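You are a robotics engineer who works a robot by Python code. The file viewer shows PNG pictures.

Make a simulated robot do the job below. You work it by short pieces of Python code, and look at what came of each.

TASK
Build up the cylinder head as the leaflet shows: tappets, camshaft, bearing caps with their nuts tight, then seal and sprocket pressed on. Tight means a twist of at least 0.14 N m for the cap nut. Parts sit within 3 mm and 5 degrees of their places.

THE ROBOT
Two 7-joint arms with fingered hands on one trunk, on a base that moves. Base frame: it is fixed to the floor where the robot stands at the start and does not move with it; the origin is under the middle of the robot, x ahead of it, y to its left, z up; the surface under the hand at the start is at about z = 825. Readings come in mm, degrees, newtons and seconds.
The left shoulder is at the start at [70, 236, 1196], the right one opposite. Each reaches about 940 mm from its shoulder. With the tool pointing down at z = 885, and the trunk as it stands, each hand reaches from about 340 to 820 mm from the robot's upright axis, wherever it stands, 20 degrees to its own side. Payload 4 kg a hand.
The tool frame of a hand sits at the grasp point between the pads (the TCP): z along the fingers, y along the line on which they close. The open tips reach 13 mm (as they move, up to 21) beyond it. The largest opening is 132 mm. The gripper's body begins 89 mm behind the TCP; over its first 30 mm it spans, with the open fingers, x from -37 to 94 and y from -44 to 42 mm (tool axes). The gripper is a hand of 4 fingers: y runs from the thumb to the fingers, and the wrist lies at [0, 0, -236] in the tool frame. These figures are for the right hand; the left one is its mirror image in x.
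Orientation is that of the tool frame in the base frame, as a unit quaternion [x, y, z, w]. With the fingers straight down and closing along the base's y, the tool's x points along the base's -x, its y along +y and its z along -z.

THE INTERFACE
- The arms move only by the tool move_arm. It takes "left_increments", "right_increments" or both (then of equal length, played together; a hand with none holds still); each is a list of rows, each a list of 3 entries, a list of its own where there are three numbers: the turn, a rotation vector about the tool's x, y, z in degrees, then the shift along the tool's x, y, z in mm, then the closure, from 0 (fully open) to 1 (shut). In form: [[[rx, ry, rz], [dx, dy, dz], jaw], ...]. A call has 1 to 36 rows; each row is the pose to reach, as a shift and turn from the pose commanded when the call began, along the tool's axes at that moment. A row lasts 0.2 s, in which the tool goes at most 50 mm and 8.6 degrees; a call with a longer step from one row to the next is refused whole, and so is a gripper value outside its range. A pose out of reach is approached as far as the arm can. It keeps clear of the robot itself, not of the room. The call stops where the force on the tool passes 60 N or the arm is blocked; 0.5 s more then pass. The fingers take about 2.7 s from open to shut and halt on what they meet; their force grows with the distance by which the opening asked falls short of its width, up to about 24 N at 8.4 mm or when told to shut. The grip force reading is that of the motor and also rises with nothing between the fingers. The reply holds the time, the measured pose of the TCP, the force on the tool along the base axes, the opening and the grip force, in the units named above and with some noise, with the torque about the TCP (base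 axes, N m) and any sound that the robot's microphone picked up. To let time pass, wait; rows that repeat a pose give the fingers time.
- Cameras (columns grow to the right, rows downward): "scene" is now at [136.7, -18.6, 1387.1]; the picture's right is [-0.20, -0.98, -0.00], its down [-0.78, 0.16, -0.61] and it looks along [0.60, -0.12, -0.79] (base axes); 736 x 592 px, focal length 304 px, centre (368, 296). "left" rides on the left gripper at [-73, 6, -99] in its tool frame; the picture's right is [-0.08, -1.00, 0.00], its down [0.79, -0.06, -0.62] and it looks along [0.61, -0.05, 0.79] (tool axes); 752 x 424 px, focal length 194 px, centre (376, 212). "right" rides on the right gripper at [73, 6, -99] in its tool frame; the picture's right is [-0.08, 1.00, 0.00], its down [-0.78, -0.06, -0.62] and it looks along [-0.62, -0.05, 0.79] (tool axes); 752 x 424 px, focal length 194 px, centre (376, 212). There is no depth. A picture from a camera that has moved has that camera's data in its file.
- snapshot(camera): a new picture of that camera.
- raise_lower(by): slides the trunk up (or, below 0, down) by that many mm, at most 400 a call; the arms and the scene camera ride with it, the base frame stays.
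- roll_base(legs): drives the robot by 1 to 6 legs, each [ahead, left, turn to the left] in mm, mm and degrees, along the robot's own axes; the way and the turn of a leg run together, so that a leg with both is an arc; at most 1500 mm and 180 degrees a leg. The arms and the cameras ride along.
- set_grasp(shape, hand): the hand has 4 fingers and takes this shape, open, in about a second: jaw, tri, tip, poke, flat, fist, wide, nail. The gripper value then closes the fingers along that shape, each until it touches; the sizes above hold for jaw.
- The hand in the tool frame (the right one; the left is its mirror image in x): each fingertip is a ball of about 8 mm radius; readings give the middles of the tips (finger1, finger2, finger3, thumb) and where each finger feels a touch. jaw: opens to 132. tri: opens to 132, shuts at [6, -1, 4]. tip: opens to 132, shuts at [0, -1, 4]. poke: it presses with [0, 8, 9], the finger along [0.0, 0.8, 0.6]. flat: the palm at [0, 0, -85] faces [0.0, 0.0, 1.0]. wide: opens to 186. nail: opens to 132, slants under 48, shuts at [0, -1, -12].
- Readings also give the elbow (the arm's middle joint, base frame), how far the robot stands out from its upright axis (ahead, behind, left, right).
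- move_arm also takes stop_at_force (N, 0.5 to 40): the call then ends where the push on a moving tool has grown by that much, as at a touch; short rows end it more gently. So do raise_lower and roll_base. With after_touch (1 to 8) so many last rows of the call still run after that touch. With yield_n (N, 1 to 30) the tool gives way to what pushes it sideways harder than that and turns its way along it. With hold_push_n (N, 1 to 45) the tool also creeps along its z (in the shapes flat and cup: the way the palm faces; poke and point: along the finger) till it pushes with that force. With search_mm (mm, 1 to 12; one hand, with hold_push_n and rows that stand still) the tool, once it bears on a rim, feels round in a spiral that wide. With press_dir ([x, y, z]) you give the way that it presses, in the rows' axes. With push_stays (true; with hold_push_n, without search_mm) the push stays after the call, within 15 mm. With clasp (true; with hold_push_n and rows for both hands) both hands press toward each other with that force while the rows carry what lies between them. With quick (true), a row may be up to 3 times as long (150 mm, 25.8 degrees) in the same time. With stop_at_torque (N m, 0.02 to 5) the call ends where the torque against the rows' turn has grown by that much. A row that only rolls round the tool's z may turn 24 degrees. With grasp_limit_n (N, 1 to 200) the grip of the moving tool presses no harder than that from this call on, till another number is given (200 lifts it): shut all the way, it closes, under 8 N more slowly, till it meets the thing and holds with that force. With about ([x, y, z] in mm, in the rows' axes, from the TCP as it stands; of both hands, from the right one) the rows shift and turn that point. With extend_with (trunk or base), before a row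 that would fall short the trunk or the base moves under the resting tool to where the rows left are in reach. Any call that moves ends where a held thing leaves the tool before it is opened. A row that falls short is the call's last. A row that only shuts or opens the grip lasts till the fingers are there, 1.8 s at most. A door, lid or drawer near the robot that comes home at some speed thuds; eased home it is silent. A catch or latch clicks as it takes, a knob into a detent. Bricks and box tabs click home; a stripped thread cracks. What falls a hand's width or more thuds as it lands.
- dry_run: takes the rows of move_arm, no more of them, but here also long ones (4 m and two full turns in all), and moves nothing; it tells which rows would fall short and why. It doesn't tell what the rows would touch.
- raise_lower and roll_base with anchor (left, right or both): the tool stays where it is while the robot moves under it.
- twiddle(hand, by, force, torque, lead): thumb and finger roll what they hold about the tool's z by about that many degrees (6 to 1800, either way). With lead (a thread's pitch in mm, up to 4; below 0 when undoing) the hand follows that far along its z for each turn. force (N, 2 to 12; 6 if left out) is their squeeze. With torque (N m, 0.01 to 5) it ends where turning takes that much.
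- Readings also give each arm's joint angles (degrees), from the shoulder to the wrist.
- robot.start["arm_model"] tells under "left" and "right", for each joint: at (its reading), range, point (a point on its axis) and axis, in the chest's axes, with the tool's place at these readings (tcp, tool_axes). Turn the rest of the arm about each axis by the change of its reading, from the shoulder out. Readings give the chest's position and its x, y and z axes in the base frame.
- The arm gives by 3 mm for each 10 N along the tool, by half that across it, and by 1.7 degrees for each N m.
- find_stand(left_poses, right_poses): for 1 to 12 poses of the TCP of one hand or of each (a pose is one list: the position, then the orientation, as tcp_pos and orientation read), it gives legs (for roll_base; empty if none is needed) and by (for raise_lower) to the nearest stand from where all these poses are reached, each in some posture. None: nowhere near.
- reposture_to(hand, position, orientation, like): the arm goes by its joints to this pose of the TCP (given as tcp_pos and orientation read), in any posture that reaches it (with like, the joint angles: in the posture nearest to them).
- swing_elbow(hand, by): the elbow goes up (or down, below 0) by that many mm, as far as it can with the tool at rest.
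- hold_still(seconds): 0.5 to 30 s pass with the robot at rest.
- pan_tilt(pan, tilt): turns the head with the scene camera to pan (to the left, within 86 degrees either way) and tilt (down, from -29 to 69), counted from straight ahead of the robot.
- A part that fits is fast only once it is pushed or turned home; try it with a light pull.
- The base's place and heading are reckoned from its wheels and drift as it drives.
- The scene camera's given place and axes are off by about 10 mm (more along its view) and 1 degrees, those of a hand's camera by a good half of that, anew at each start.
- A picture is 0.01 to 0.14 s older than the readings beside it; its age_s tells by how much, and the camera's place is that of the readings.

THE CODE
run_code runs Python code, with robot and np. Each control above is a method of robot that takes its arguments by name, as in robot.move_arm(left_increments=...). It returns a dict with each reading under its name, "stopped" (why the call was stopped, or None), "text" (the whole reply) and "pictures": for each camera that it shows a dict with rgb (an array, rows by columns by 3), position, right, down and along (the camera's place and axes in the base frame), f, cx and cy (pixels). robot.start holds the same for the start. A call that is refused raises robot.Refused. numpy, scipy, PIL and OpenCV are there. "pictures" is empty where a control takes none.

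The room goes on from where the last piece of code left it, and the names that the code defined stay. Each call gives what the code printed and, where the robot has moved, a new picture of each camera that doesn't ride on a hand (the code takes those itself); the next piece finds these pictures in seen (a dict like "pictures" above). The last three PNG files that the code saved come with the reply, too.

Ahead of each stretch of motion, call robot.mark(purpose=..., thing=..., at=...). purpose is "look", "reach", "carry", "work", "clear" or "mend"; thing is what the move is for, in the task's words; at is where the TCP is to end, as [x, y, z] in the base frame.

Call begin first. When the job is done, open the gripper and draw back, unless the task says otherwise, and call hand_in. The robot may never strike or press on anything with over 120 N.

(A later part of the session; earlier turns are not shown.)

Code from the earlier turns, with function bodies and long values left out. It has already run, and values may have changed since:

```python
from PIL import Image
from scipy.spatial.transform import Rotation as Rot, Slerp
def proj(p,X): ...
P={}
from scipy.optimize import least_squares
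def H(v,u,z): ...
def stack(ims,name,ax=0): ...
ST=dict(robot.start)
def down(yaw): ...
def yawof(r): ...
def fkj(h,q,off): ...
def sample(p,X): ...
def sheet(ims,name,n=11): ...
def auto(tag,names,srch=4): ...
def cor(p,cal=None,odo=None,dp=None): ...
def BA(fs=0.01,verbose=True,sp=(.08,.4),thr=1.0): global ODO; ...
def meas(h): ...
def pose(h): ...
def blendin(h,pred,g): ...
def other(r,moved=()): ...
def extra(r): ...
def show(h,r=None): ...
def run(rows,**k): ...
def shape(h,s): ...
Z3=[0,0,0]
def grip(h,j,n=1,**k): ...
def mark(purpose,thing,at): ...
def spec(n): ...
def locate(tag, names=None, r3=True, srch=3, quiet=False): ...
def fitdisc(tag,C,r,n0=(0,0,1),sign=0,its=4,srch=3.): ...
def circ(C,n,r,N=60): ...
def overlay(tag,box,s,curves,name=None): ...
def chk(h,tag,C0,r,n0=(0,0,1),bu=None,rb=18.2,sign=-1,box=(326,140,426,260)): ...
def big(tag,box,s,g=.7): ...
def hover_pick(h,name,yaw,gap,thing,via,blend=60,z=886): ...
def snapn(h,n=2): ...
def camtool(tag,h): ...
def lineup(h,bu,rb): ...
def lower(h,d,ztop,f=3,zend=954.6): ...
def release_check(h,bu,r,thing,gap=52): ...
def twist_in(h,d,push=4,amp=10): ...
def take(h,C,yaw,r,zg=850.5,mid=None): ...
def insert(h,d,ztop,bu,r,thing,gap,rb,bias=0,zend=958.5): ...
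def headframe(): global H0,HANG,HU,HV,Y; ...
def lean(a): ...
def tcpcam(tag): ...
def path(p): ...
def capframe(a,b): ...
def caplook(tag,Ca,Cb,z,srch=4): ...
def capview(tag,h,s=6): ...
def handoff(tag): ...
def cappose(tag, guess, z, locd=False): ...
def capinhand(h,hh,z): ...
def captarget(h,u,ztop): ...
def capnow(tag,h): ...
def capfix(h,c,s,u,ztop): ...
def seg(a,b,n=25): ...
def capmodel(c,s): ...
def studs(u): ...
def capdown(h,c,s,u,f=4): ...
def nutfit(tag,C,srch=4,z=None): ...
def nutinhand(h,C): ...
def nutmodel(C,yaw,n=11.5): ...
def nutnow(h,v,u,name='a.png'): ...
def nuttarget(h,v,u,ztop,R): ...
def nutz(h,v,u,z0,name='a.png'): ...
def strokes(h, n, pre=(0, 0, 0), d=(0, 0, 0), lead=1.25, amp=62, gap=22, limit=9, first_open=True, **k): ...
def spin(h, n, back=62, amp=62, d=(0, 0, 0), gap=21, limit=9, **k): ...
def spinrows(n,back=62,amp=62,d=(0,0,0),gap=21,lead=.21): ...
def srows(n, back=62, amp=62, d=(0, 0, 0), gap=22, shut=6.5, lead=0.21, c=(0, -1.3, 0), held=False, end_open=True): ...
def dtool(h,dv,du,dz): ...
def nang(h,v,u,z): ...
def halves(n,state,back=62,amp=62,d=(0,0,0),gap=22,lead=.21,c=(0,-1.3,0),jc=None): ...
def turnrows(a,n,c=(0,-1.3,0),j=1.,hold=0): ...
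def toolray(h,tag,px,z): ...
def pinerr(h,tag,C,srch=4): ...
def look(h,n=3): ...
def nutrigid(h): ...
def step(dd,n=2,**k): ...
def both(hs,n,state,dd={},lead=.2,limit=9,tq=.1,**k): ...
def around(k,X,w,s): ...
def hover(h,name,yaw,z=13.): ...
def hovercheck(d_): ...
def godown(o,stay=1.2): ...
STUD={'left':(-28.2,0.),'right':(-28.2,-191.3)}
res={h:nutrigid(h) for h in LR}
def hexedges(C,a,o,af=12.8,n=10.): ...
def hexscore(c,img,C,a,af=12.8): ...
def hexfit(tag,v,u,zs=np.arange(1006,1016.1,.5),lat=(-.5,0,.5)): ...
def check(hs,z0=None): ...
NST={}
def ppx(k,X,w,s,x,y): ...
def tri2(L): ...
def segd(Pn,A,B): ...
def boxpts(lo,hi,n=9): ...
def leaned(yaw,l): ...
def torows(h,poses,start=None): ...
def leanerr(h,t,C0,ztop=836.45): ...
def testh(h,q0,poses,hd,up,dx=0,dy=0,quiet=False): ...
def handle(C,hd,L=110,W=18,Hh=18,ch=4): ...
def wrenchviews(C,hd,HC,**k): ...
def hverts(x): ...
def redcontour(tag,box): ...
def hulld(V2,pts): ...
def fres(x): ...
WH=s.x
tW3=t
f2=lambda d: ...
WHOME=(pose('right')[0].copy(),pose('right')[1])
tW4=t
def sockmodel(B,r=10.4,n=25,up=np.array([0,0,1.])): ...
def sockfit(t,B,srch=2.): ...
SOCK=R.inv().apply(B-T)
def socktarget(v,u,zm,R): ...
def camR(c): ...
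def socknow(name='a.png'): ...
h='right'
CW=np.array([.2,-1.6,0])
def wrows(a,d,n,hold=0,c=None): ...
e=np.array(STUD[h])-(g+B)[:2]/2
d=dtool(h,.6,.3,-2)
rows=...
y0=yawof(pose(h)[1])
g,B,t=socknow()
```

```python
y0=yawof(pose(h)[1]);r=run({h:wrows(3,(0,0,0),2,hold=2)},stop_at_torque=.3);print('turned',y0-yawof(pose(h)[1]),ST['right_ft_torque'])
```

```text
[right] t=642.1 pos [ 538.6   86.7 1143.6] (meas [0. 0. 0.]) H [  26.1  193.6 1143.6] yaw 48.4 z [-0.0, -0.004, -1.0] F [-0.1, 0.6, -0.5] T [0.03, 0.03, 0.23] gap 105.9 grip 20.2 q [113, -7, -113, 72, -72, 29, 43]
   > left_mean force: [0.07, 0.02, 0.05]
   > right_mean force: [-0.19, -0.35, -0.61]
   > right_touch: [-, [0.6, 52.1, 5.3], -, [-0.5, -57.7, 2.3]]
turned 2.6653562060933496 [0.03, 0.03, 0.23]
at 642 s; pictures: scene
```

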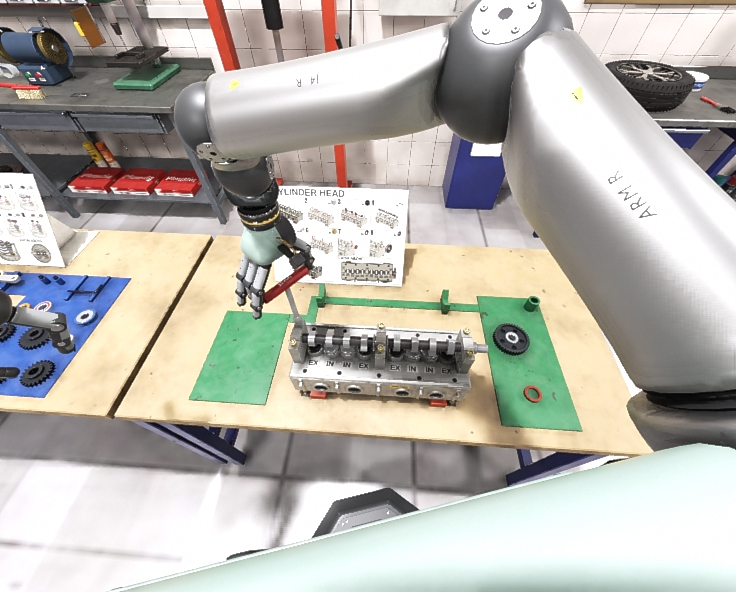

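```python
def seenut(t,v,u,z0):
    c=cor(P[t]);img=np.sqrt(c['rgb'].astype(float))*16;best=(0,)
    for dx in(-.8,0,.8):
        for dy in(-.8,0,.8):
            for a in np.arange(0,60,2.):
                s=hexscore(c,img,H(v+dx,u+dy,z0),a)
                if s>best[0]:best=(s,a,dx,dy)
    return best
print(seenut(t,-28.2,191.6,1009))
NST[(-28.2,192)]=(1009.,3.);NST[(28.2,-191)]=(1009.6,35.)
YAWNOW=[48.4]
def wmove(v,u,yaw,zm,zlift=1019.,ease=4.,vmax=22.,wmax=22.):
    """lift the socket off, travel, wind the wrist back to yaw (unwrapped), and come down to mouth height zm"""
    p0,R0=pose('right');y0=YAWNOW[0];T1=socktarget(v,u,zm,down(yaw));m0=p0+R0.apply(SOCK)-[0,0,1.8]
    dist=np.linalg.norm((H(v,u,0)-m0)[:2]);far=dist>20;poses=[]
    ztop=max(zlift,zm) if far else zm
    rise=ztop-m0[2];nl=3
    for f,e_ in((.08,1),(.5,1),(.88,1)): poses.append((p0+[0,0,rise*f],R0*Rot.from_euler('z',-ease*e_,degrees=True),1.))
    ya=y0+ease;n=int(np.ceil(max(abs(yaw-ya)/wmax,dist/vmax))+1);n=max(n,2)
    tt=np.linspace(0,n,n*20+1);vel=np.minimum(1,np.minimum(tt,n-tt)/1.);cs=np.cumsum(vel);cs/=cs[-1]
    pa=poses[-1][0];tilt=(down(y0).inv()*R0)
    for k in range(1,n+1):
        f=cs[k*20];Rk=down(ya+(yaw-ya)*f)
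        mk=m0+(H(v,u,0)-m0)*f;mk[2]=ztop+(6*np.sin(np.pi*f) if dist>100 else 0)
        poses.append((mk-Rk.apply(SOCK)+[0,0,1.8]+WOFF*f+(1-f)*0,Rk,1.))
    if ztop>zm+.5: poses+= [(poses[-1][0]-[0,0,(ztop-zm)*f],poses[-1][1],1.) for f in(.6,1)]
    rows=torows('right',poses)
    # keep the rolling rows pure rolls
    for r_ in rows[3:]: r_[0]=[0.,0.,r_[0][2]]
    return rows
WOFF=np.zeros(3)
SOCK=np.array([.2,-1.6,143.1])
STUD[h]=(-28.2,191.6);rows=wmove(-28.2,191.6,243,1013.5);print(len(rows));print(np.round([r_[0]+r_[1] for r_ in rows],1));print(robot.dry_run(right_increments=rows)['text'].split('\n')[0])
```

```text
(np.float64(8.62888996448322), np.float64(0.0), 0, 0)
15
[[  -0.    -0.    -4.     0.    -0.    -1.6]
 [  -0.    -0.    -4.     0.    -0.   -10.1]
 [  -0.    -0.    -4.     0.1   -0.1  -17.9]
 [   0.     0.   -15.1    3.     2.1  -20.3]
 [   0.     0.   -36.3    7.4    6.7  -20.3]
 [   0.     0.   -57.5   11.6   11.2  -20.3]
 [   0.     0.   -78.6   15.7   15.5  -20.3]
 [   0.     0.   -99.8   19.6   19.7  -20.3]
 [   0.     0.  -121.    23.3   24.   -20.3]
 [   0.     0.  -142.2   26.8   28.3  -20.3]
 [   0.     0.  -163.3   30.1   32.8  -20.3]
 [   0.     0.  -184.5   33.4   37.5  -20.3]
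 [   0.     0.  -194.6   34.9   39.8  -20.3]
 [   0.     0.  -194.6   34.9   39.8  -17. ]
 [   0.     0.  -194.6   34.9   39.9  -14.8]]
every row is in reach
at 642 s; pictures: scene
```

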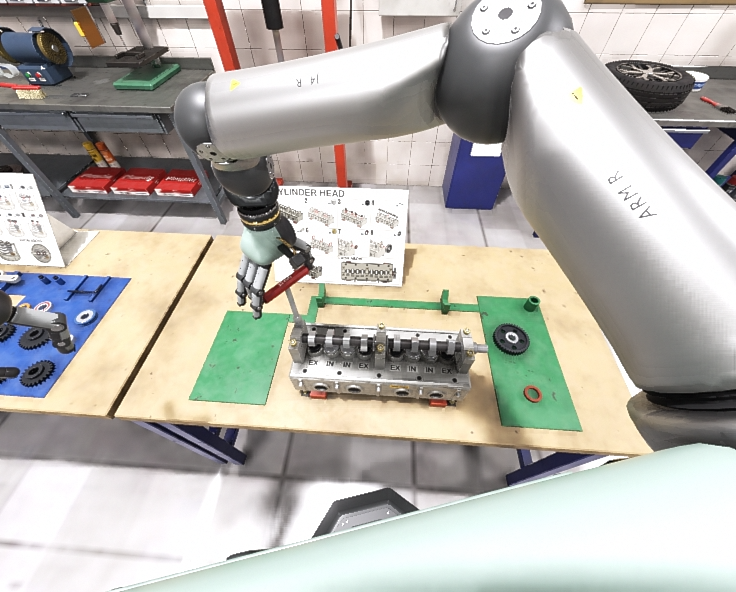

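```python
rows=wmove(-28.2,191.6,242,1012);mark('carry','socket wrench',H(-28.2,191.6,1157))
r=run({h:rows});YAWNOW[0]=242
g,B,t=socknow()
```

```text
Traceback (most recent call last):
  File "code199", line 2, in <module>
    r=run({h:rows});YAWNOW[0]=242
  File "code18", line 23, in run
    r=upd(robot.move_arm(**{h+'_increments':v for h,v in rows.items()},**k))
          ~~~~~~~~~~~~~~^^^^^^^^^^^^^^^^^^^^^^^^^^^^^^^^^^^^^^^^^^^^^^^^^^^
Refused: row 4 steps farther than a row can; nothing moved
at 642 s; pictures: scene
```

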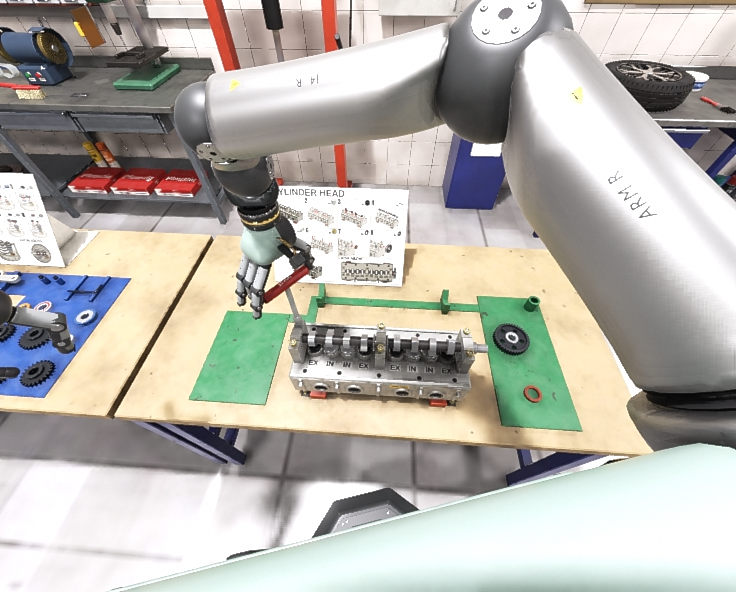

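```python
def wmove(v,u,yaw,zm,zlift=1018.,ease=4.,vmax=26.,wmax=23.):
    p0,R0=pose('right');y0=YAWNOW[0];m0=p0+R0.apply(SOCK)-[0,0,1.8];m1=H(v,u,0)+WOFF
    dist=np.linalg.norm((m1-m0)[:2]);far=dist>20;poses=[];ztop=max(zlift,zm) if far else zm
    rise=ztop-m0[2];ya=y0+ease
    def add(m,y): Rk=down(y);poses.append((m-Rk.apply(SOCK)+[0,0,1.8],Rk,1.,y))
    for f in(.08,.5,.9): poses.append((p0+[0,0,rise*f],None,1.,ya))
    m=m0.copy();m[2]=ztop
    if far:
        n=int(np.ceil(dist/vmax))+2;tt=np.linspace(0,n,n*20+1);cs=np.cumsum(np.minimum(1,np.minimum(tt,n-tt)/2.));cs/=cs[-1]
        dy=np.clip(yaw-ya,-8.2*n,8.2*n)
        for k in range(1,n+1):
            f=cs[k*20];m=m0+(m1-m0)*f;m[2]=ztop+(8*np.sin(np.pi*f) if dist>100 else 0);add(m,ya+dy*k/n)
        ya+=dy
    n=int(np.ceil(abs(yaw-ya)/wmax));ma=m.copy();mb=np.r_[m1[:2],ztop]
    for k in range(1,n+1): add(ma+(mb-ma)*k/n,ya+(yaw-ya)*k/n)
    if ztop>zm+.5:
        for f in(.6,1): add(mb-[0,0,(ztop-zm)*f],yaw)
    return [[[0.,0.,float(y0-y)],R0.inv().apply(p-p0).tolist(),1.] for p,_,j,y in poses]
rows=wmove(-28.2,191.6,242,1012);print(len(rows))
r=run({h:rows});YAWNOW[0]=242
g,B,t=socknow()
```

```text
17
[right] t=645.9 pos [ 485.8   87.7 1157.2] (meas [0.1 0.6 0.2]) H [ -26.7  191.4 1157.2] yaw -118.2 z [-0.003, -0.004, -1.0] F [0.7, 0.1, -2.7] T [-0.03, -0.03, 0.02] gap 105.9 grip 19.3 q [128, -10, -126, 88, -46, 39, -128]
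   > right_touch: [-, [-0.7, 52.8, 5.0], -, [0.3, -57.1, 1.9]]
mouth [ -28.9  192.9 1013.1] to go [ 0.7 -1.3] | fitted [ -29.4  192.6 1013.1] 0.18 110 px [375.6 127.1]
at 646 s; pictures: scene, a.png
```

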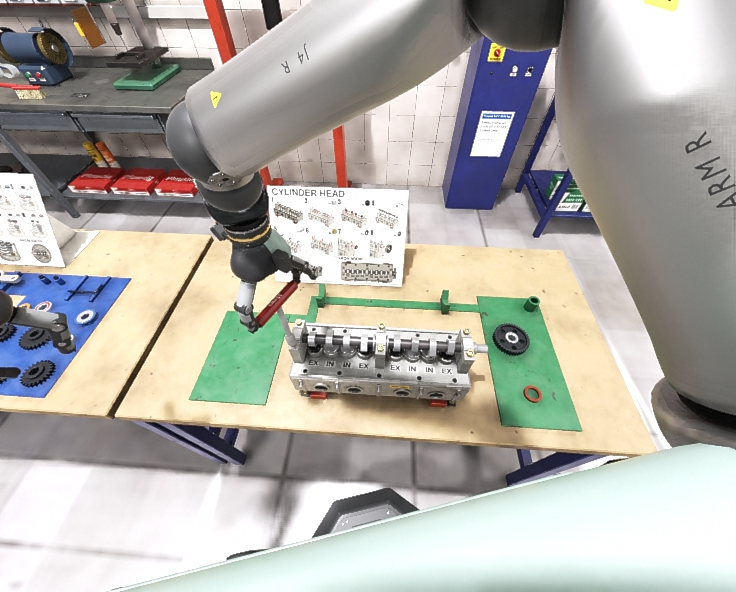

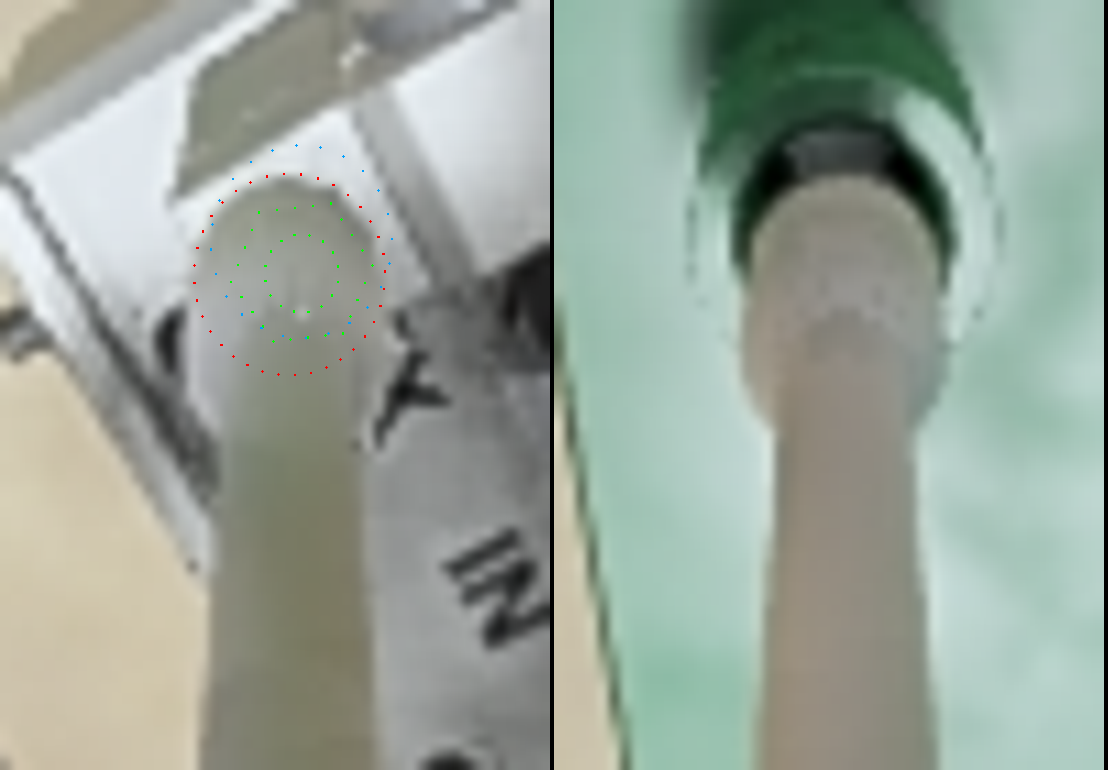

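```python
def wseat(g,B,zgoal=1000.5,wB=.35):
    e=np.array(STUD[h])-((1-wB)*g+wB*B)[:2] if np.linalg.norm((g-B)[:2])<1.2 else np.array(STUD[h])-g[:2]
    d=dtool(h,e[0],e[1],0);zz=g[2]-zgoal;z0=pose(h)[0][2]
    zs=[.3,.8]+list(np.linspace(.8,zz,5)[1:])
    r=run({h:[[Z3,[d[0]*(.7 if i==0 else 1),d[1]*(.7 if i==0 else 1),z],1.] for i,z in enumerate(zs)]},stop_at_force=3.5)
    zm=g[2]-(z0-pose(h)[0][2]);print('   mouth about',round(zm,1));return zm,r
def wturn(total,fast,tq=.07,lead=1.25,ws=10.,wf=20.,d=(0,0,0)):
    A=[];a=0.
    while a<total-.1:
        st_=min(wf if a+wf<=fast else ws,6 if a==0 else 99,total-a);a+=st_;A.append(a)
    A=A[:36];rows=[]
    for i,a in enumerate(A):
        Rr=Rot.from_euler('z',a,degrees=True);rows.append([[0,0,a],(CW-Rr.apply(CW)+np.array(d)*min(1,(i+1)/4)).tolist(),1.])
    q0_=ST['right_joint angles'][6];y0=yawof(pose(h)[1]);r=run({h:rows},stop_at_torque=tq)
    dq=ST['right_joint angles'][6]-q0_;dy=(y0-yawof(pose(h)[1]))%360;dy+=360*round((dq-dy)/360);YAWNOW[0]-=dy;print('   turned',round(dy),'yaw now',round(YAWNOW[0],1));return dy,r
mark('work','cap nut',H(-28.2,191.6,1144))
zm,r=wseat(g,B)
g,B,t=socknow()
```

```text
[right] t=647.4 pos [ 486.9   86.3 1144.8] (meas [ 0.3 -0.2  0.3]) H [ -25.5  190.  1144.8] yaw -118.4 z [-0.004, -0.003, -1.0] F [-0.2, 0.4, -2.5] T [-0.02, -0.05, 0.02] gap 105.9 grip 19.5 q [127, -10, -127, 89, -46, 37, -127]
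   > right_touch: [-, [-0.1, 52.9, 4.9], -, [0.2, -57.5, 1.7]]
   mouth about 1000.8
mouth [ -28.9  190.4 1001. ] to go [0.7 1.2] | fitted [ -28.5  191.7 1001. ] 0.25 122 px [375.6 125.5]
at 647 s; pictures: scene, a.png
```

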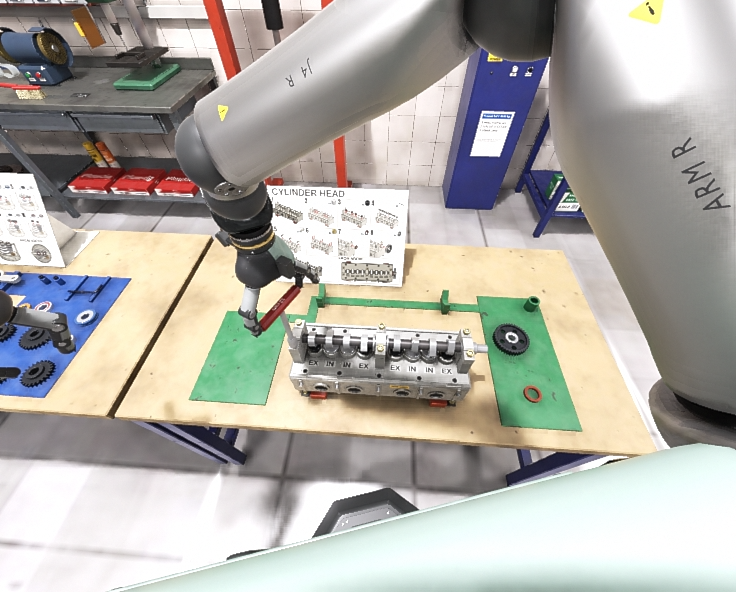

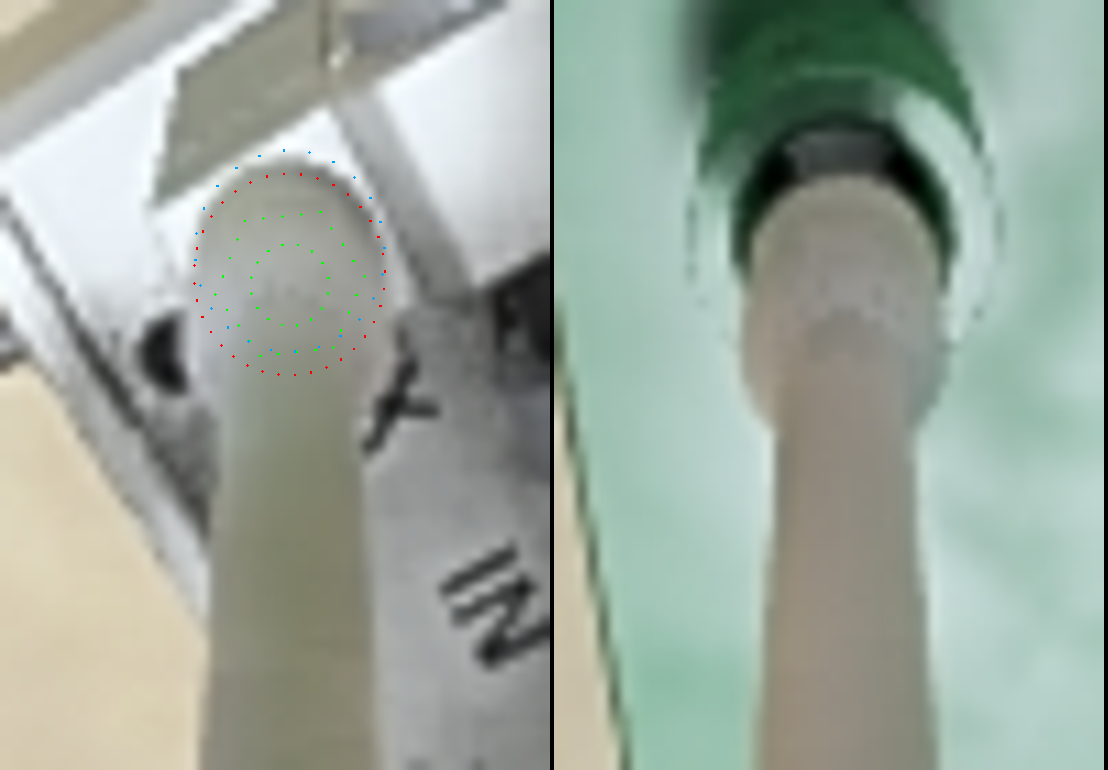

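```python
dy,r=wturn(285,220,d=dtool(h,.3,.5,0))
g,B,t=socknow()
```

```text
[right] t=651.8 pos [ 486.3   88.4 1144.8] (meas [0. 0. 0.]) H [ -26.2  192.1 1144.8] yaw -43.2 z [0.003, 0.001, -1.0] F [0.9, 0.6, -0.5] T [0.11, -0.05, 0.0] gap 105.8 grip 19.8 q [114, -5, -110, 84, -70, 26, 145]
   > right_touch: [-, [-0.1, 53.7, 5.1], -, [-0.2, -57.9, 2.3]]
   turned 285 yaw now -42.8
mouth [ -27.1  190.5 1000.3] to go [-1.1  1.1] | fitted [ -27.5  192.1 1000.3] 0.38 79 px [376.6 125.4]
at 652 s; pictures: scene, a.png
```

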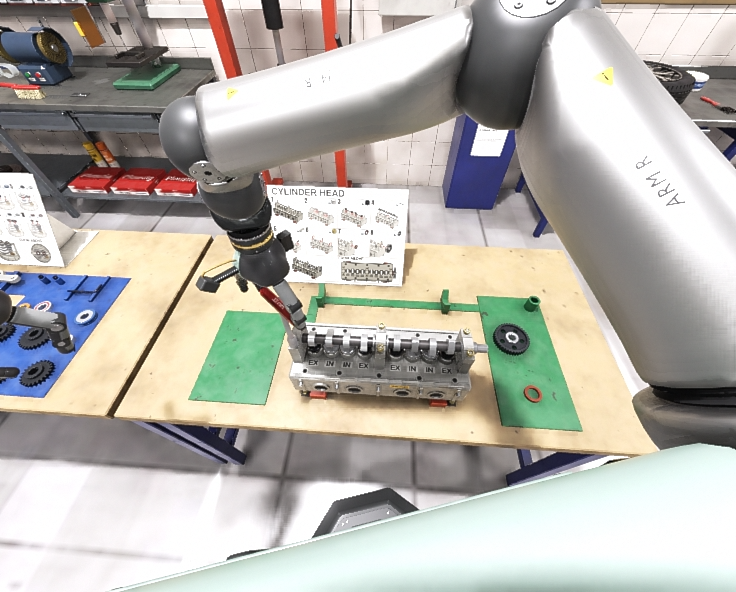

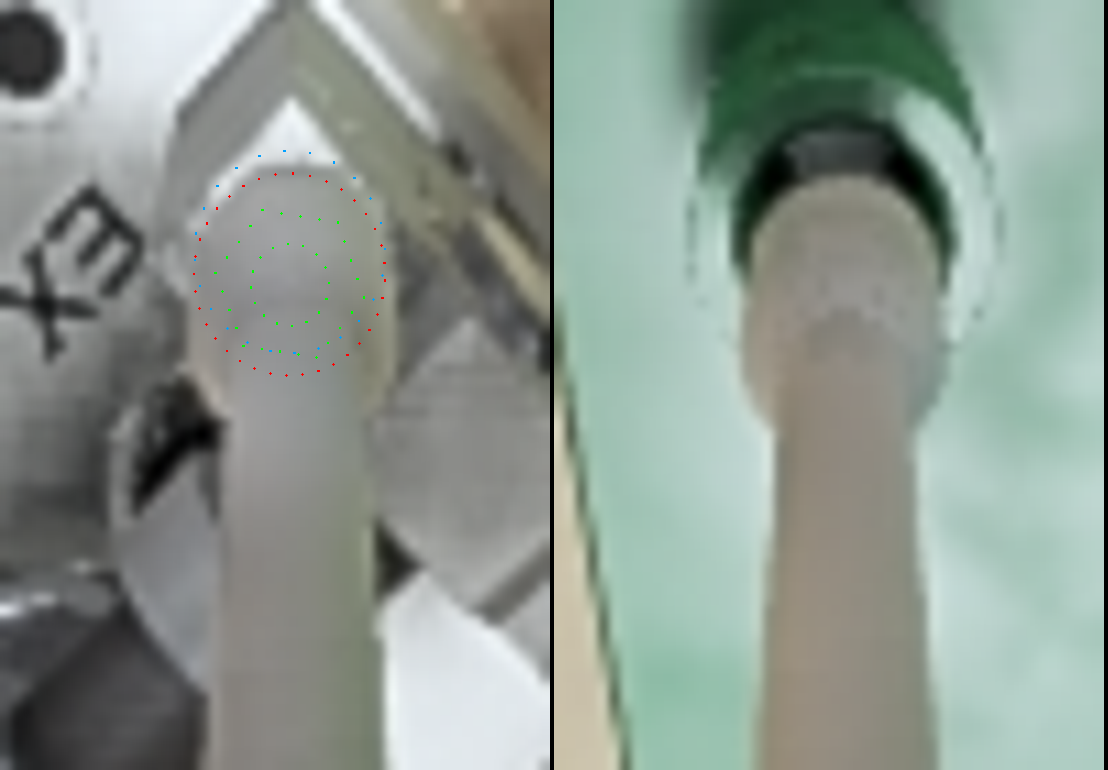

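```python
def rewind(k,ztop,play=3.5):
    v,u=STUD[h];yaw=YAWNOW[0]+play+60*k
    rows=wmove(v,u,yaw,ztop+2.2,ease=play);r=run({h:rows});YAWNOW[0]=yaw
    return socknow()
def mouthest(g,B,t):
    return g
WOFF=np.array([.8,-.7,0])
g,B,t=rewind(4,1008.3)
```

```text
[right] t=655.0 pos [ 486.4   86.5 1155.6] (meas [1.  0.7 0.2]) H [ -26.   190.2 1155.6] yaw -159.8 z [-0.001, -0.002, -1.0] F [0.8, -0.3, -1.5] T [0.0, 0.0, 0.01] gap 105.8 grip 19.9 q [128, -10, -126, 89, -47, 38, -87]
   > right_touch: [-, [-0.7, 52.6, 5.4], -, [-0.6, -57.2, 1.7]]
mouth [ -27.4  191.2 1011.7] to go [-0.8  0.4] | fitted [ -27.2  190.8 1011.7] 0.17 85 px [376.2 126.7]
at 655 s; pictures: scene, a.png
```

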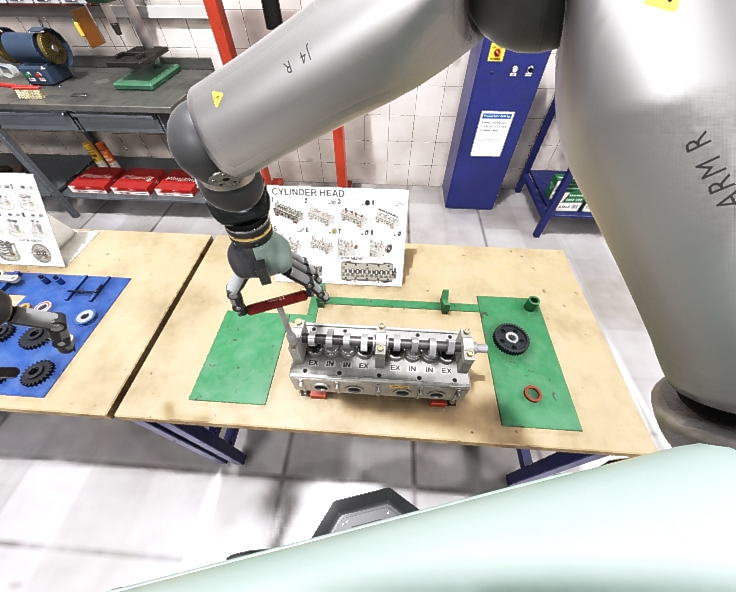

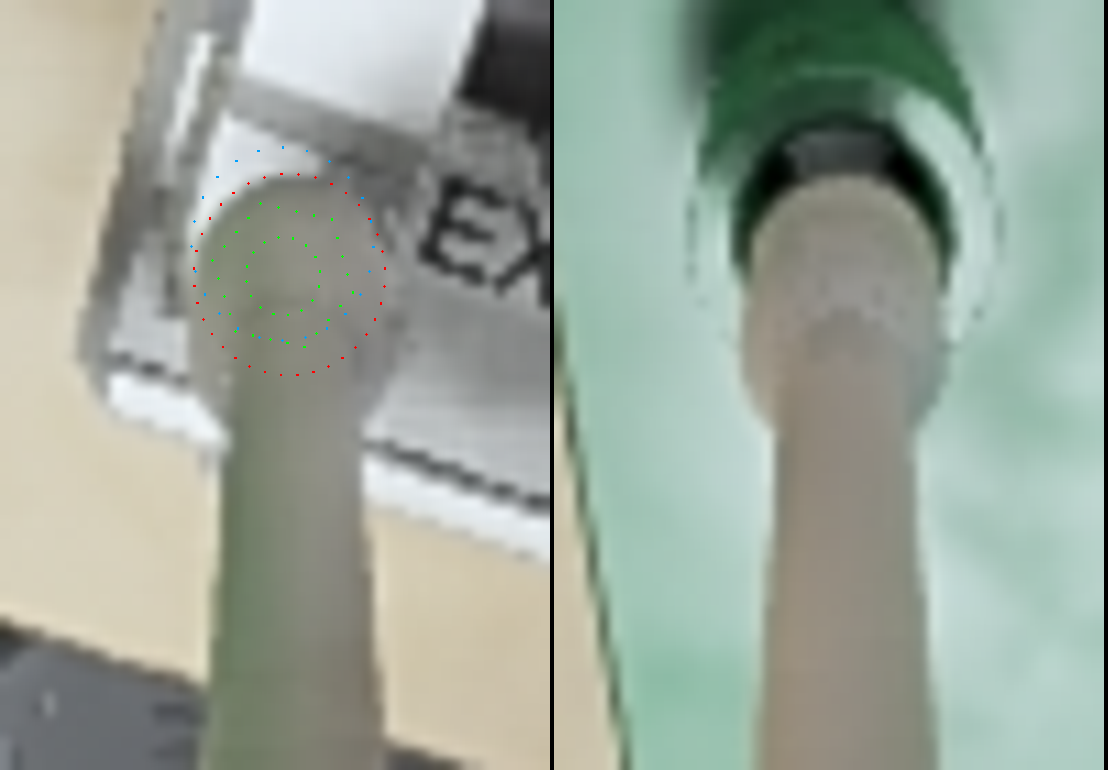

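```python
zm,r=wseat(g,B,1000.)
if zm<1003:
    dy,r=wturn(245,0,ws=9.)
    g,B,t=socknow()
```

```text
[right] t=656.5 pos [ 486.    86.8 1143.8] (meas [ 0.4 -0.2 -0.1]) H [ -26.5  190.5 1143.8] yaw -159.8 z [-0.004, -0.004, -1.0] F [0.2, 1.0, 1.4] T [0.07, 0.02, -0.03] gap 105.8 grip 20.2 q [127, -10, -126, 89, -47, 37, -86]
   > right_touch: [-, [0.1, 52.9, 4.8], -, [-0.1, -56.2, 1.6]]
   mouth about 999.9
[right] t=661.2 pos [ 483.5   89.7 1143.2] (meas [0. 0. 0.]) H [ -29.1  193.2 1143.2] yaw 21.7 z [-0.007, 0.005, -1.0] F [-0.4, 0.5, -1.4] T [0.08, 0.02, 0.0] gap 105.8 grip 20.2 q [114, -5, -110, 84, -70, 26, 80]
   > right_touch: [-, [-0.1, 52.3, 4.5], -, [0.0, -56.4, 2.8]]
   > stopped in row 22 (right hand): the torque grew by the amount asked; the commanded pose is now the measured one
   STOPPED stopped in row 22 (right hand): the torque grew by the amount asked; the commanded pose is now the measured one
   turned 179 yaw now 22.1
mouth [-28.7 190.5 998.7] to go [0.5 1.1] | fitted [-27.7 191.3 998.7] 0.37 69 px [376.2 127.8]
at 661 s; pictures: scene, a.png
```

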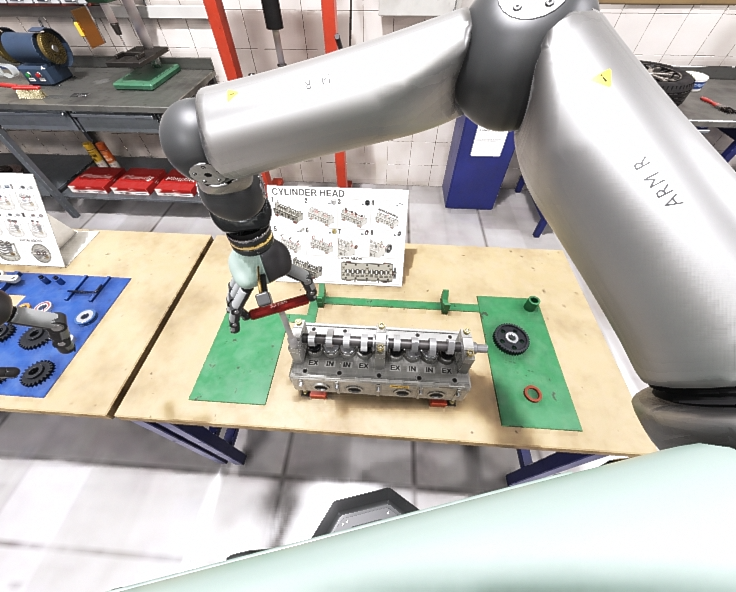

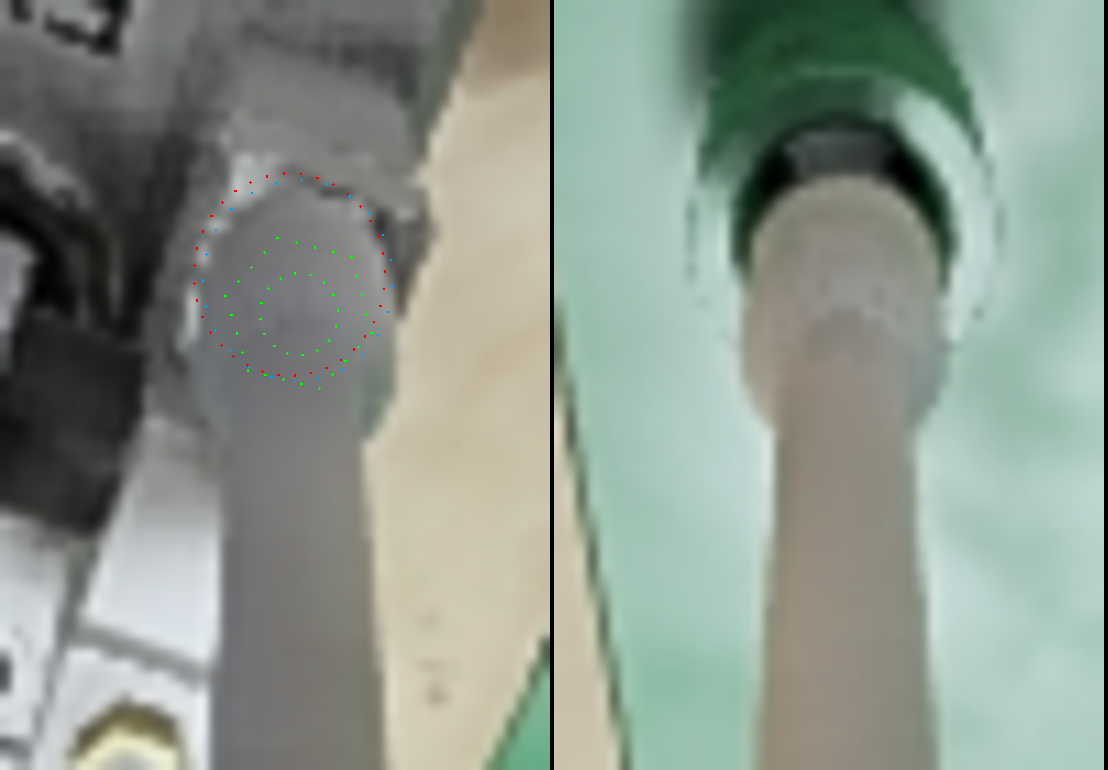

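```python
def tighten(maxa=60):
    maxa=min(maxa,168-ST['right_joint angles'][6]-4)
    y0=yawof(pose(h)[1]);r=run({h:wrows(maxa,(0,0,0),int(np.ceil(maxa/2.5)))},stop_at_torque=.2)
    dy=(y0-yawof(pose(h)[1])+180)%360-180;YAWNOW[0]-=dy;print('   slow turn',round(dy,1))
    if not r['stopped']: return False
    y0=yawof(pose(h)[1]);a=float(np.clip((.24-ST['right_ft_torque'][2])/.058,2,4.5));r=run({h:wrows(a,(0,0,0),2,hold=2)},stop_at_torque=.32)
    dy=(y0-yawof(pose(h)[1])+180)%360-180;YAWNOW[0]-=dy;print('   nip',round(dy,1),'lasting torque',ST['right_ft_torque'][2]);return ST['right_ft_torque'][2]
tq=tighten()
```

```text
[right] t=665.5 pos [ 484.5   89.9 1142.6] (meas [0. 0. 0.]) H [ -28.1  193.5 1142.6] yaw -5.2 z [0.0, 0.004, -1.0] F [-0.6, 1.5, -0.6] T [0.02, -0.02, 0.1] gap 105.8 grip 20.0 q [114, -5, -109, 84, -71, 25, 107]
   > right_touch: [-, [-0.2, 53.0, 5.0], -, [-0.1, -57.5, 2.7]]
   > stopped in row 12 (right hand): the torque grew by the amount asked; the commanded pose is now the measured one
   STOPPED stopped in row 12 (right hand): the torque grew by the amount asked; the commanded pose is now the measured one
   slow turn 26.8
[right] t=666.3 pos [ 484.4   90.  1142.6] (meas [0. 0. 0.]) H [ -28.2  193.6 1142.6] yaw -7.3 z [-0.004, 0.004, -1.0] F [0.2, 1.5, -1.4] T [0.06, 0.03, 0.24] gap 105.8 grip 19.8 q [113, -5, -109, 84, -71, 25, 109]
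   > left_mean force: [-0.13, 0.23, -0.12]
   > right_mean force: [-0.51, 1.23, -0.3]
   > right_touch: [-, [0.4, 53.5, 5.2], -, [-0.2, -57.1, 1.4]]
   nip 2.2 lasting torque 0.24
at 666 s; pictures: scene
```

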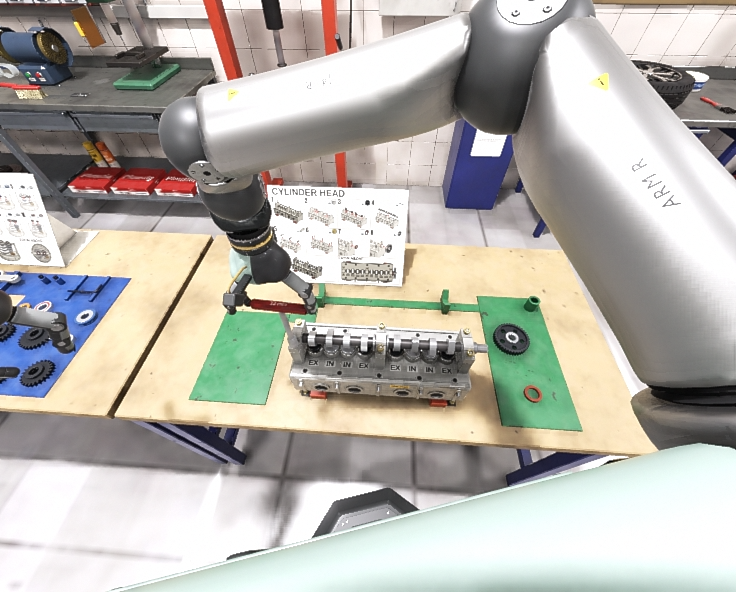

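```python
def donut(v,u,ztop,a,strokes=9,first=True):
    global g,B,t,ZTOP
    STUD[h]=(v,u);ZTOP=ztop
    if first:
        yaw=a+60*np.floor((262-a)/60);mark('carry','socket wrench',H(v,u,ztop+148))
        rows=wmove(v,u,yaw,ztop+2.5,zlift=max(1018,ztop+6));r=run({h:rows});YAWNOW[0]=yaw
        g,B,t=socknow()
    mark('work','cap nut',H(v,u,1144))
    for s in range(strokes):
        if np.abs(np.array([v,u])-g[:2]).max()>2.6: print('too far off');return 'off'
        zm,r=wseat(g,B,ZTOP-7.2)
        if zm>ZTOP-4.5: print('not seated');g,B,t=socknow();return 'noseat'
        tot=min(304,YAWNOW[0]+62);dy,r=wturn(tot,tot-8,tq=.09,d=(0,0,.6),wf=22.)
        ZTOP-=max(0,dy-4)/360*1.25;print('   nut top about',round(ZTOP,2))
        if r['stopped']: return 'stop'
        need=(ZTOP-1007.4)/1.25*360;k=5 if need>130 else 4
        while YAWNOW[0]+3.5+60*k>266:k-=1
        g,B,t=rewind(k,max(ZTOP,1008.2))
    return 'more'
WOFF=np.array([.3,-.3,0])
res=donut(-28.2,0.,1010.0,46);print(res)
```

```text
[right] t=671.0 pos [ 474.  -104.  1157.7] (meas [0.2 0.8 0.3]) H [ -26.6   -0.7 1157.7] yaw -134.6 z [-0.001, 0.003, -1.0] F [0.8, 0.4, -2.2] T [0.0, -0.02, -0.02] gap 105.8 grip 20.0 q [134, 20, -128, 120, -52, 25, -117]
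   > right_touch: [-, [0.7, 53.1, 4.8], -, [0.1, -57.3, 1.6]]
mouth [ -27.7    1.5 1014.7] to go [-0.5 -1.5] | fitted [ -28.2    0.9 1014.7] 0.22 107 px [376.  127.4]
[right] t=672.5 pos [ 473.5 -105.4 1146.3] (meas [-0.  -0.1  0.6]) H [ -27.    -2.1 1146.3] yaw -134.8 z [0.0, 0.004, -1.0] F [-0.2, 0.2, -1.8] T [0.01, 0.03, 0.0] gap 105.8 grip 19.6 q [132, 20, -129, 121, -51, 23, -117]
   > right_touch: [-, [-0.6, 52.6, 5.3], -, [0.3, -56.5, 2.6]]
   mouth about 1003.4
[right] t=676.0 pos [ 474.1 -105.3 1145.7] (meas [0. 0. 0.]) H [ -26.4   -2.  1145.7] yaw -62.5 z [0.002, 0.011, -1.0] F [2.0, 1.5, -1.6] T [0.09, -0.21, 0.01] gap 105.8 grip 19.8 q [116, 27, -109, 119, -72, 17, 165]
   > right_touch: [-, [0.7, 52.8, 4.8], -, [0.2, -57.3, 1.8]]
   turned 288 yaw now -61.7
   nut top about 1009.01
Traceback (most recent call last):
  File "code206", line 21, in <module>
    res=donut(-28.2,0.,1010.0,46);print(res)
  File "code206", line 18, in donut
    g,B,t=rewind(k,max(ZTOP,1008.2))
          ~~~~~~^^^^^^^^^^^^^^^^^^^^
  File "code203", line 3, in rewind
    rows=wmove(v,u,yaw,ztop+2.2,ease=play);r=run({h:rows});YAWNOW[0]=yaw
                                             ~~~^^^^^^^^^^
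  File "code18", line 23, in run
    r=upd(robot.move_arm(**{h+'_increments':v for h,v in rows.items()},**k))
          ~~~~~~~~~~~~~~^^^^^^^^^^^^^^^^^^^^^^^^^^^^^^^^^^^^^^^^^^^^^^^^^^^
Refused: row 4 steps farther than a row can; nothing moved
at 676 s; pictures: scene, a.png
```

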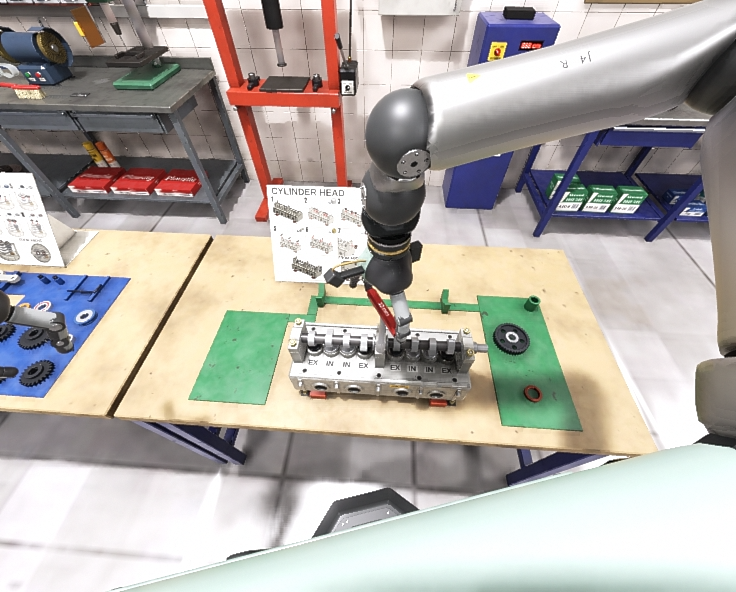

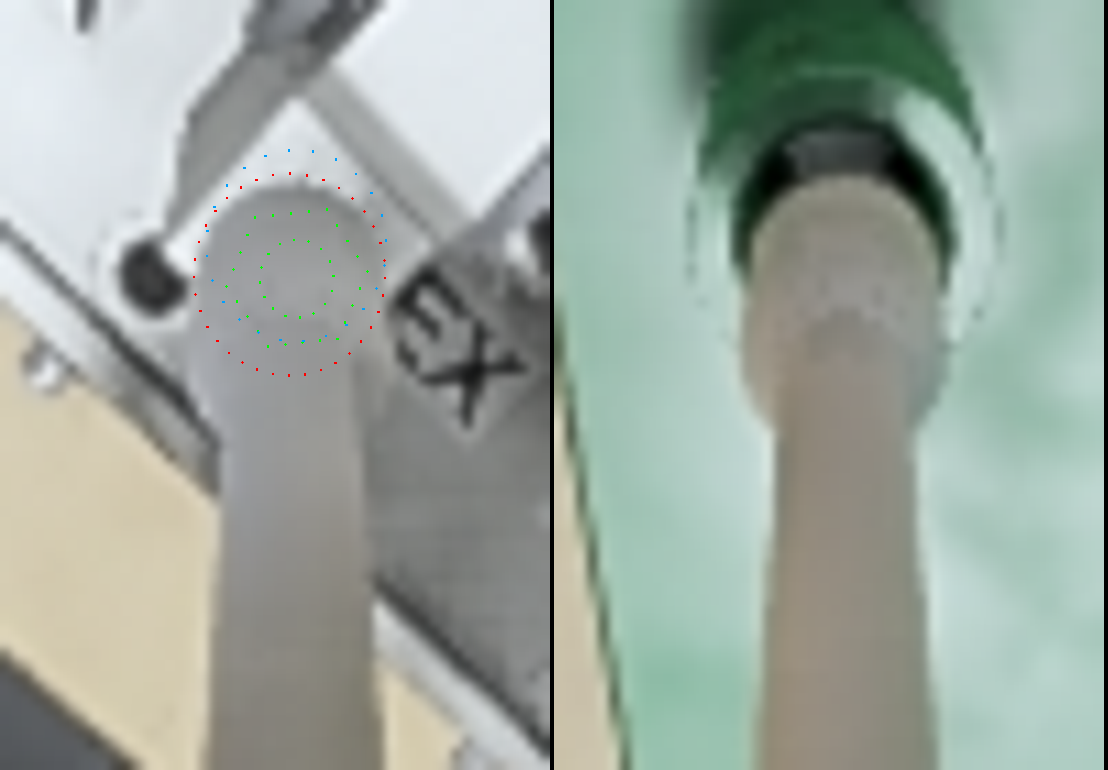

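```python
def rewind(k,ztop,play=3.5):
    rise=(ztop+2.6)-(pose(h)[0][2]-143.3);A=play+60*k;rows=[[[0,0,-play],[0,0,-rise*f],1.] for f in(.12,.65,1)]
    n=int(np.ceil(60*k/23.2))
    for i in range(1,n+1):
        a=-play-60*k*i/n;Rr=Rot.from_euler('z',a,degrees=True);rows.append([[0,0,a],(CW-Rr.apply(CW)+[0,0,-rise]).tolist(),1.])
    r=run({h:rows});YAWNOW[0]+=A
    return socknow()
g,B,t=rewind(5,ZTOP)
res=donut(-28.2,0.,ZTOP,0,first=False);print(res)
```

```text
[right] t=679.6 pos [ 473.4 -106.3 1154.4] (meas [-0.5  0.7 -0.5]) H [ -27.1   -3.  1154.4] yaw -119.3 z [0.002, 0.009, -1.0] F [0.1, 0.0, -0.5] T [-0.02, 0.0, -0.01] gap 105.8 grip 20.1 q [133, 20, -128, 121, -51, 24, -133]
   > right_touch: [-, [-0.4, 52.2, 4.7], -, [0.5, -57.9, 3.8]]
mouth [ -28.9    0.  1010.8] to go [ 0.7 -0. ] | fitted [ -29.7   -0.8 1010.8] 0.5 105 px [375.6 127.7]
[right] t=680.9 pos [ 475.1 -105.2 1154.7] (meas [0. 0. 0.]) H [ -25.4   -1.8 1154.7] yaw -119.6 z [-0.003, 0.005, -1.0] F [0.1, 0.6, -0.8] T [-0.02, 0.0, -0.01] gap 105.2 grip 19.8 q [133, 20, -128, 120, -52, 25, -133]
   > right_touch: [-, [-0.2, 52.2, 5.1], -, [-0.5, -57.8, 4.0]]
   > stopped in row 4 (right hand): the force on the tool changed by as much as was asked; the commanded pose now lies on the row's line, as far along as the tool got
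   STOPPED stopped in row 4 (right hand): the force on the tool changed by as much as was asked; the commanded pose now lies on the row's line, as far along as the tool got
   mouth about 1011.1
not seated
mouth [ -28.1    0.1 1010.8] to go [-0.1 -0.1] | fitted [ -29.3   -0.4 1010.8] 0.23 98 px [375.1 127.7]
noseat
at 681 s; pictures: scene, a.png
```

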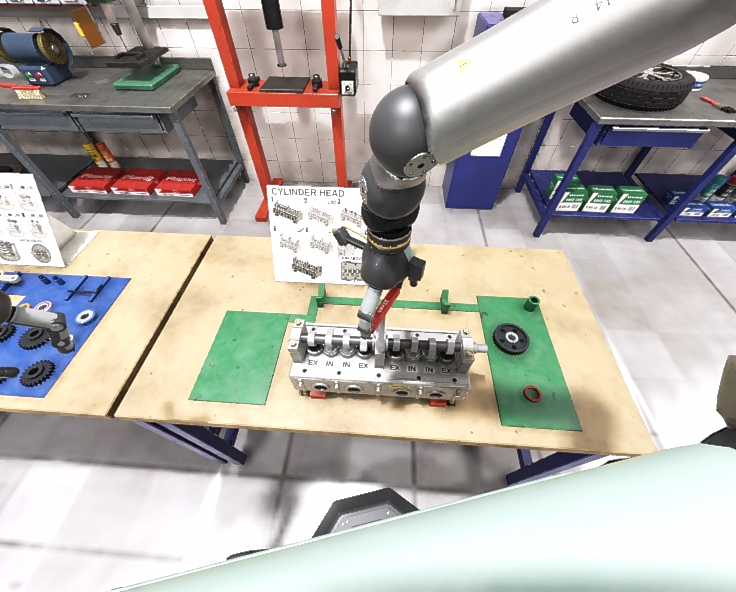

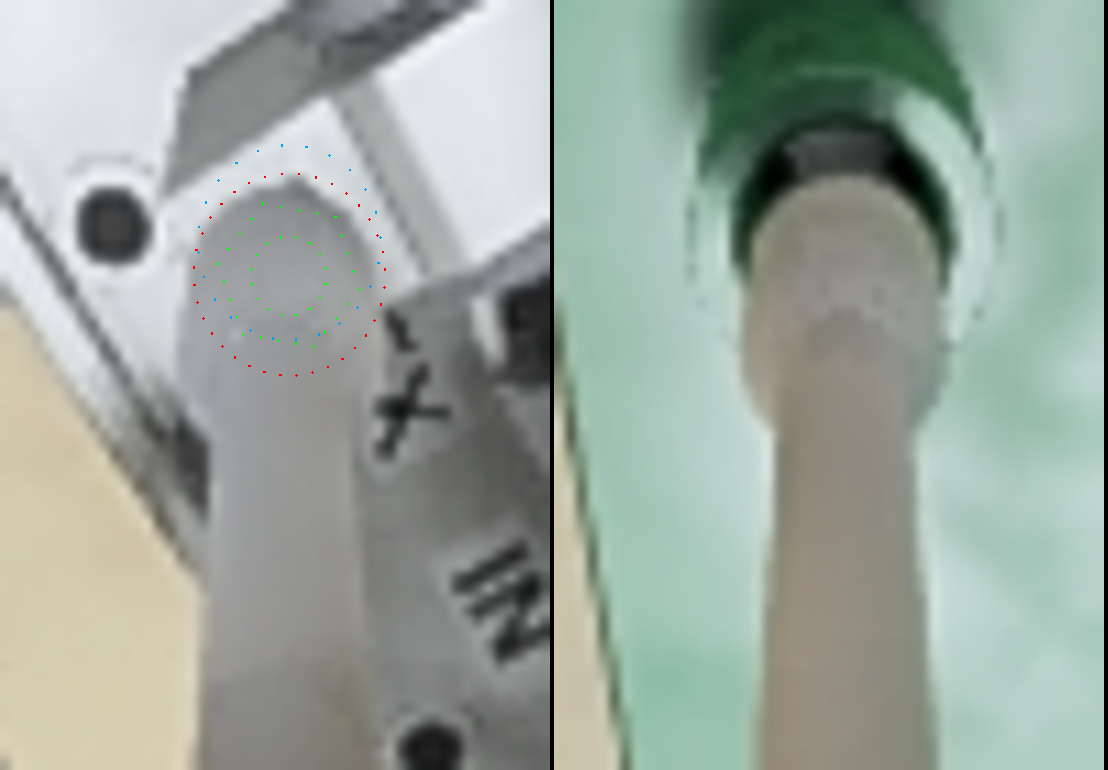

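```python
def handlefit(t):
    c=cor(P[t]);Rc=camR(c);ct=redcontour(t,(270,160,490,240))
    c0=cor(P[tW3]);V0=(hverts(np.r_[WH[:3]+[.5,.3,-1.2],WH[3]-.1,WH[4:]])-c0['position'])@camR(c0)   # camera frame, as gripped
    M=camR(c0).T@WHOME[1].as_matrix();ctr=V0.mean(0)
    def f(x):
        V=(V0-ctr)@Rot.from_rotvec(M@np.radians([x[3],0,x[4]])).as_matrix().T+ctr+M@x[:3]
        return hulld(proj(c,c['position']+V@Rc.T),ct)
    s=least_squares(f,np.zeros(5),loss='cauchy',f_scale=.3);return np.round(s.x,2),round(np.median(np.abs(s.fun)),2)
for k in (tW3,tW4,'R246',t): print(k,handlefit(k))
stack([Image.fromarray(P[k]['rgb']).crop((250,100,510,240)).resize((1300,700),Image.BICUBIC) for k in('R246',t)],'a.png')
```

```text
R244 (array([ 0.1, -0.1, -0.1, -0. ,  0. ]), np.float64(0.18))
R245 (array([ 0.1, -0.7, -0.3,  0.1, -0.1]), np.float64(0.19))
R246 (array([-0.7,  0.3,  0.9,  1. ,  0.5]), np.float64(0.14))
R259 (array([-0.6, -0.9,  0.7,  0.9,  0.5]), np.float64(0.21))
at 681 s; pictures: a.png
```

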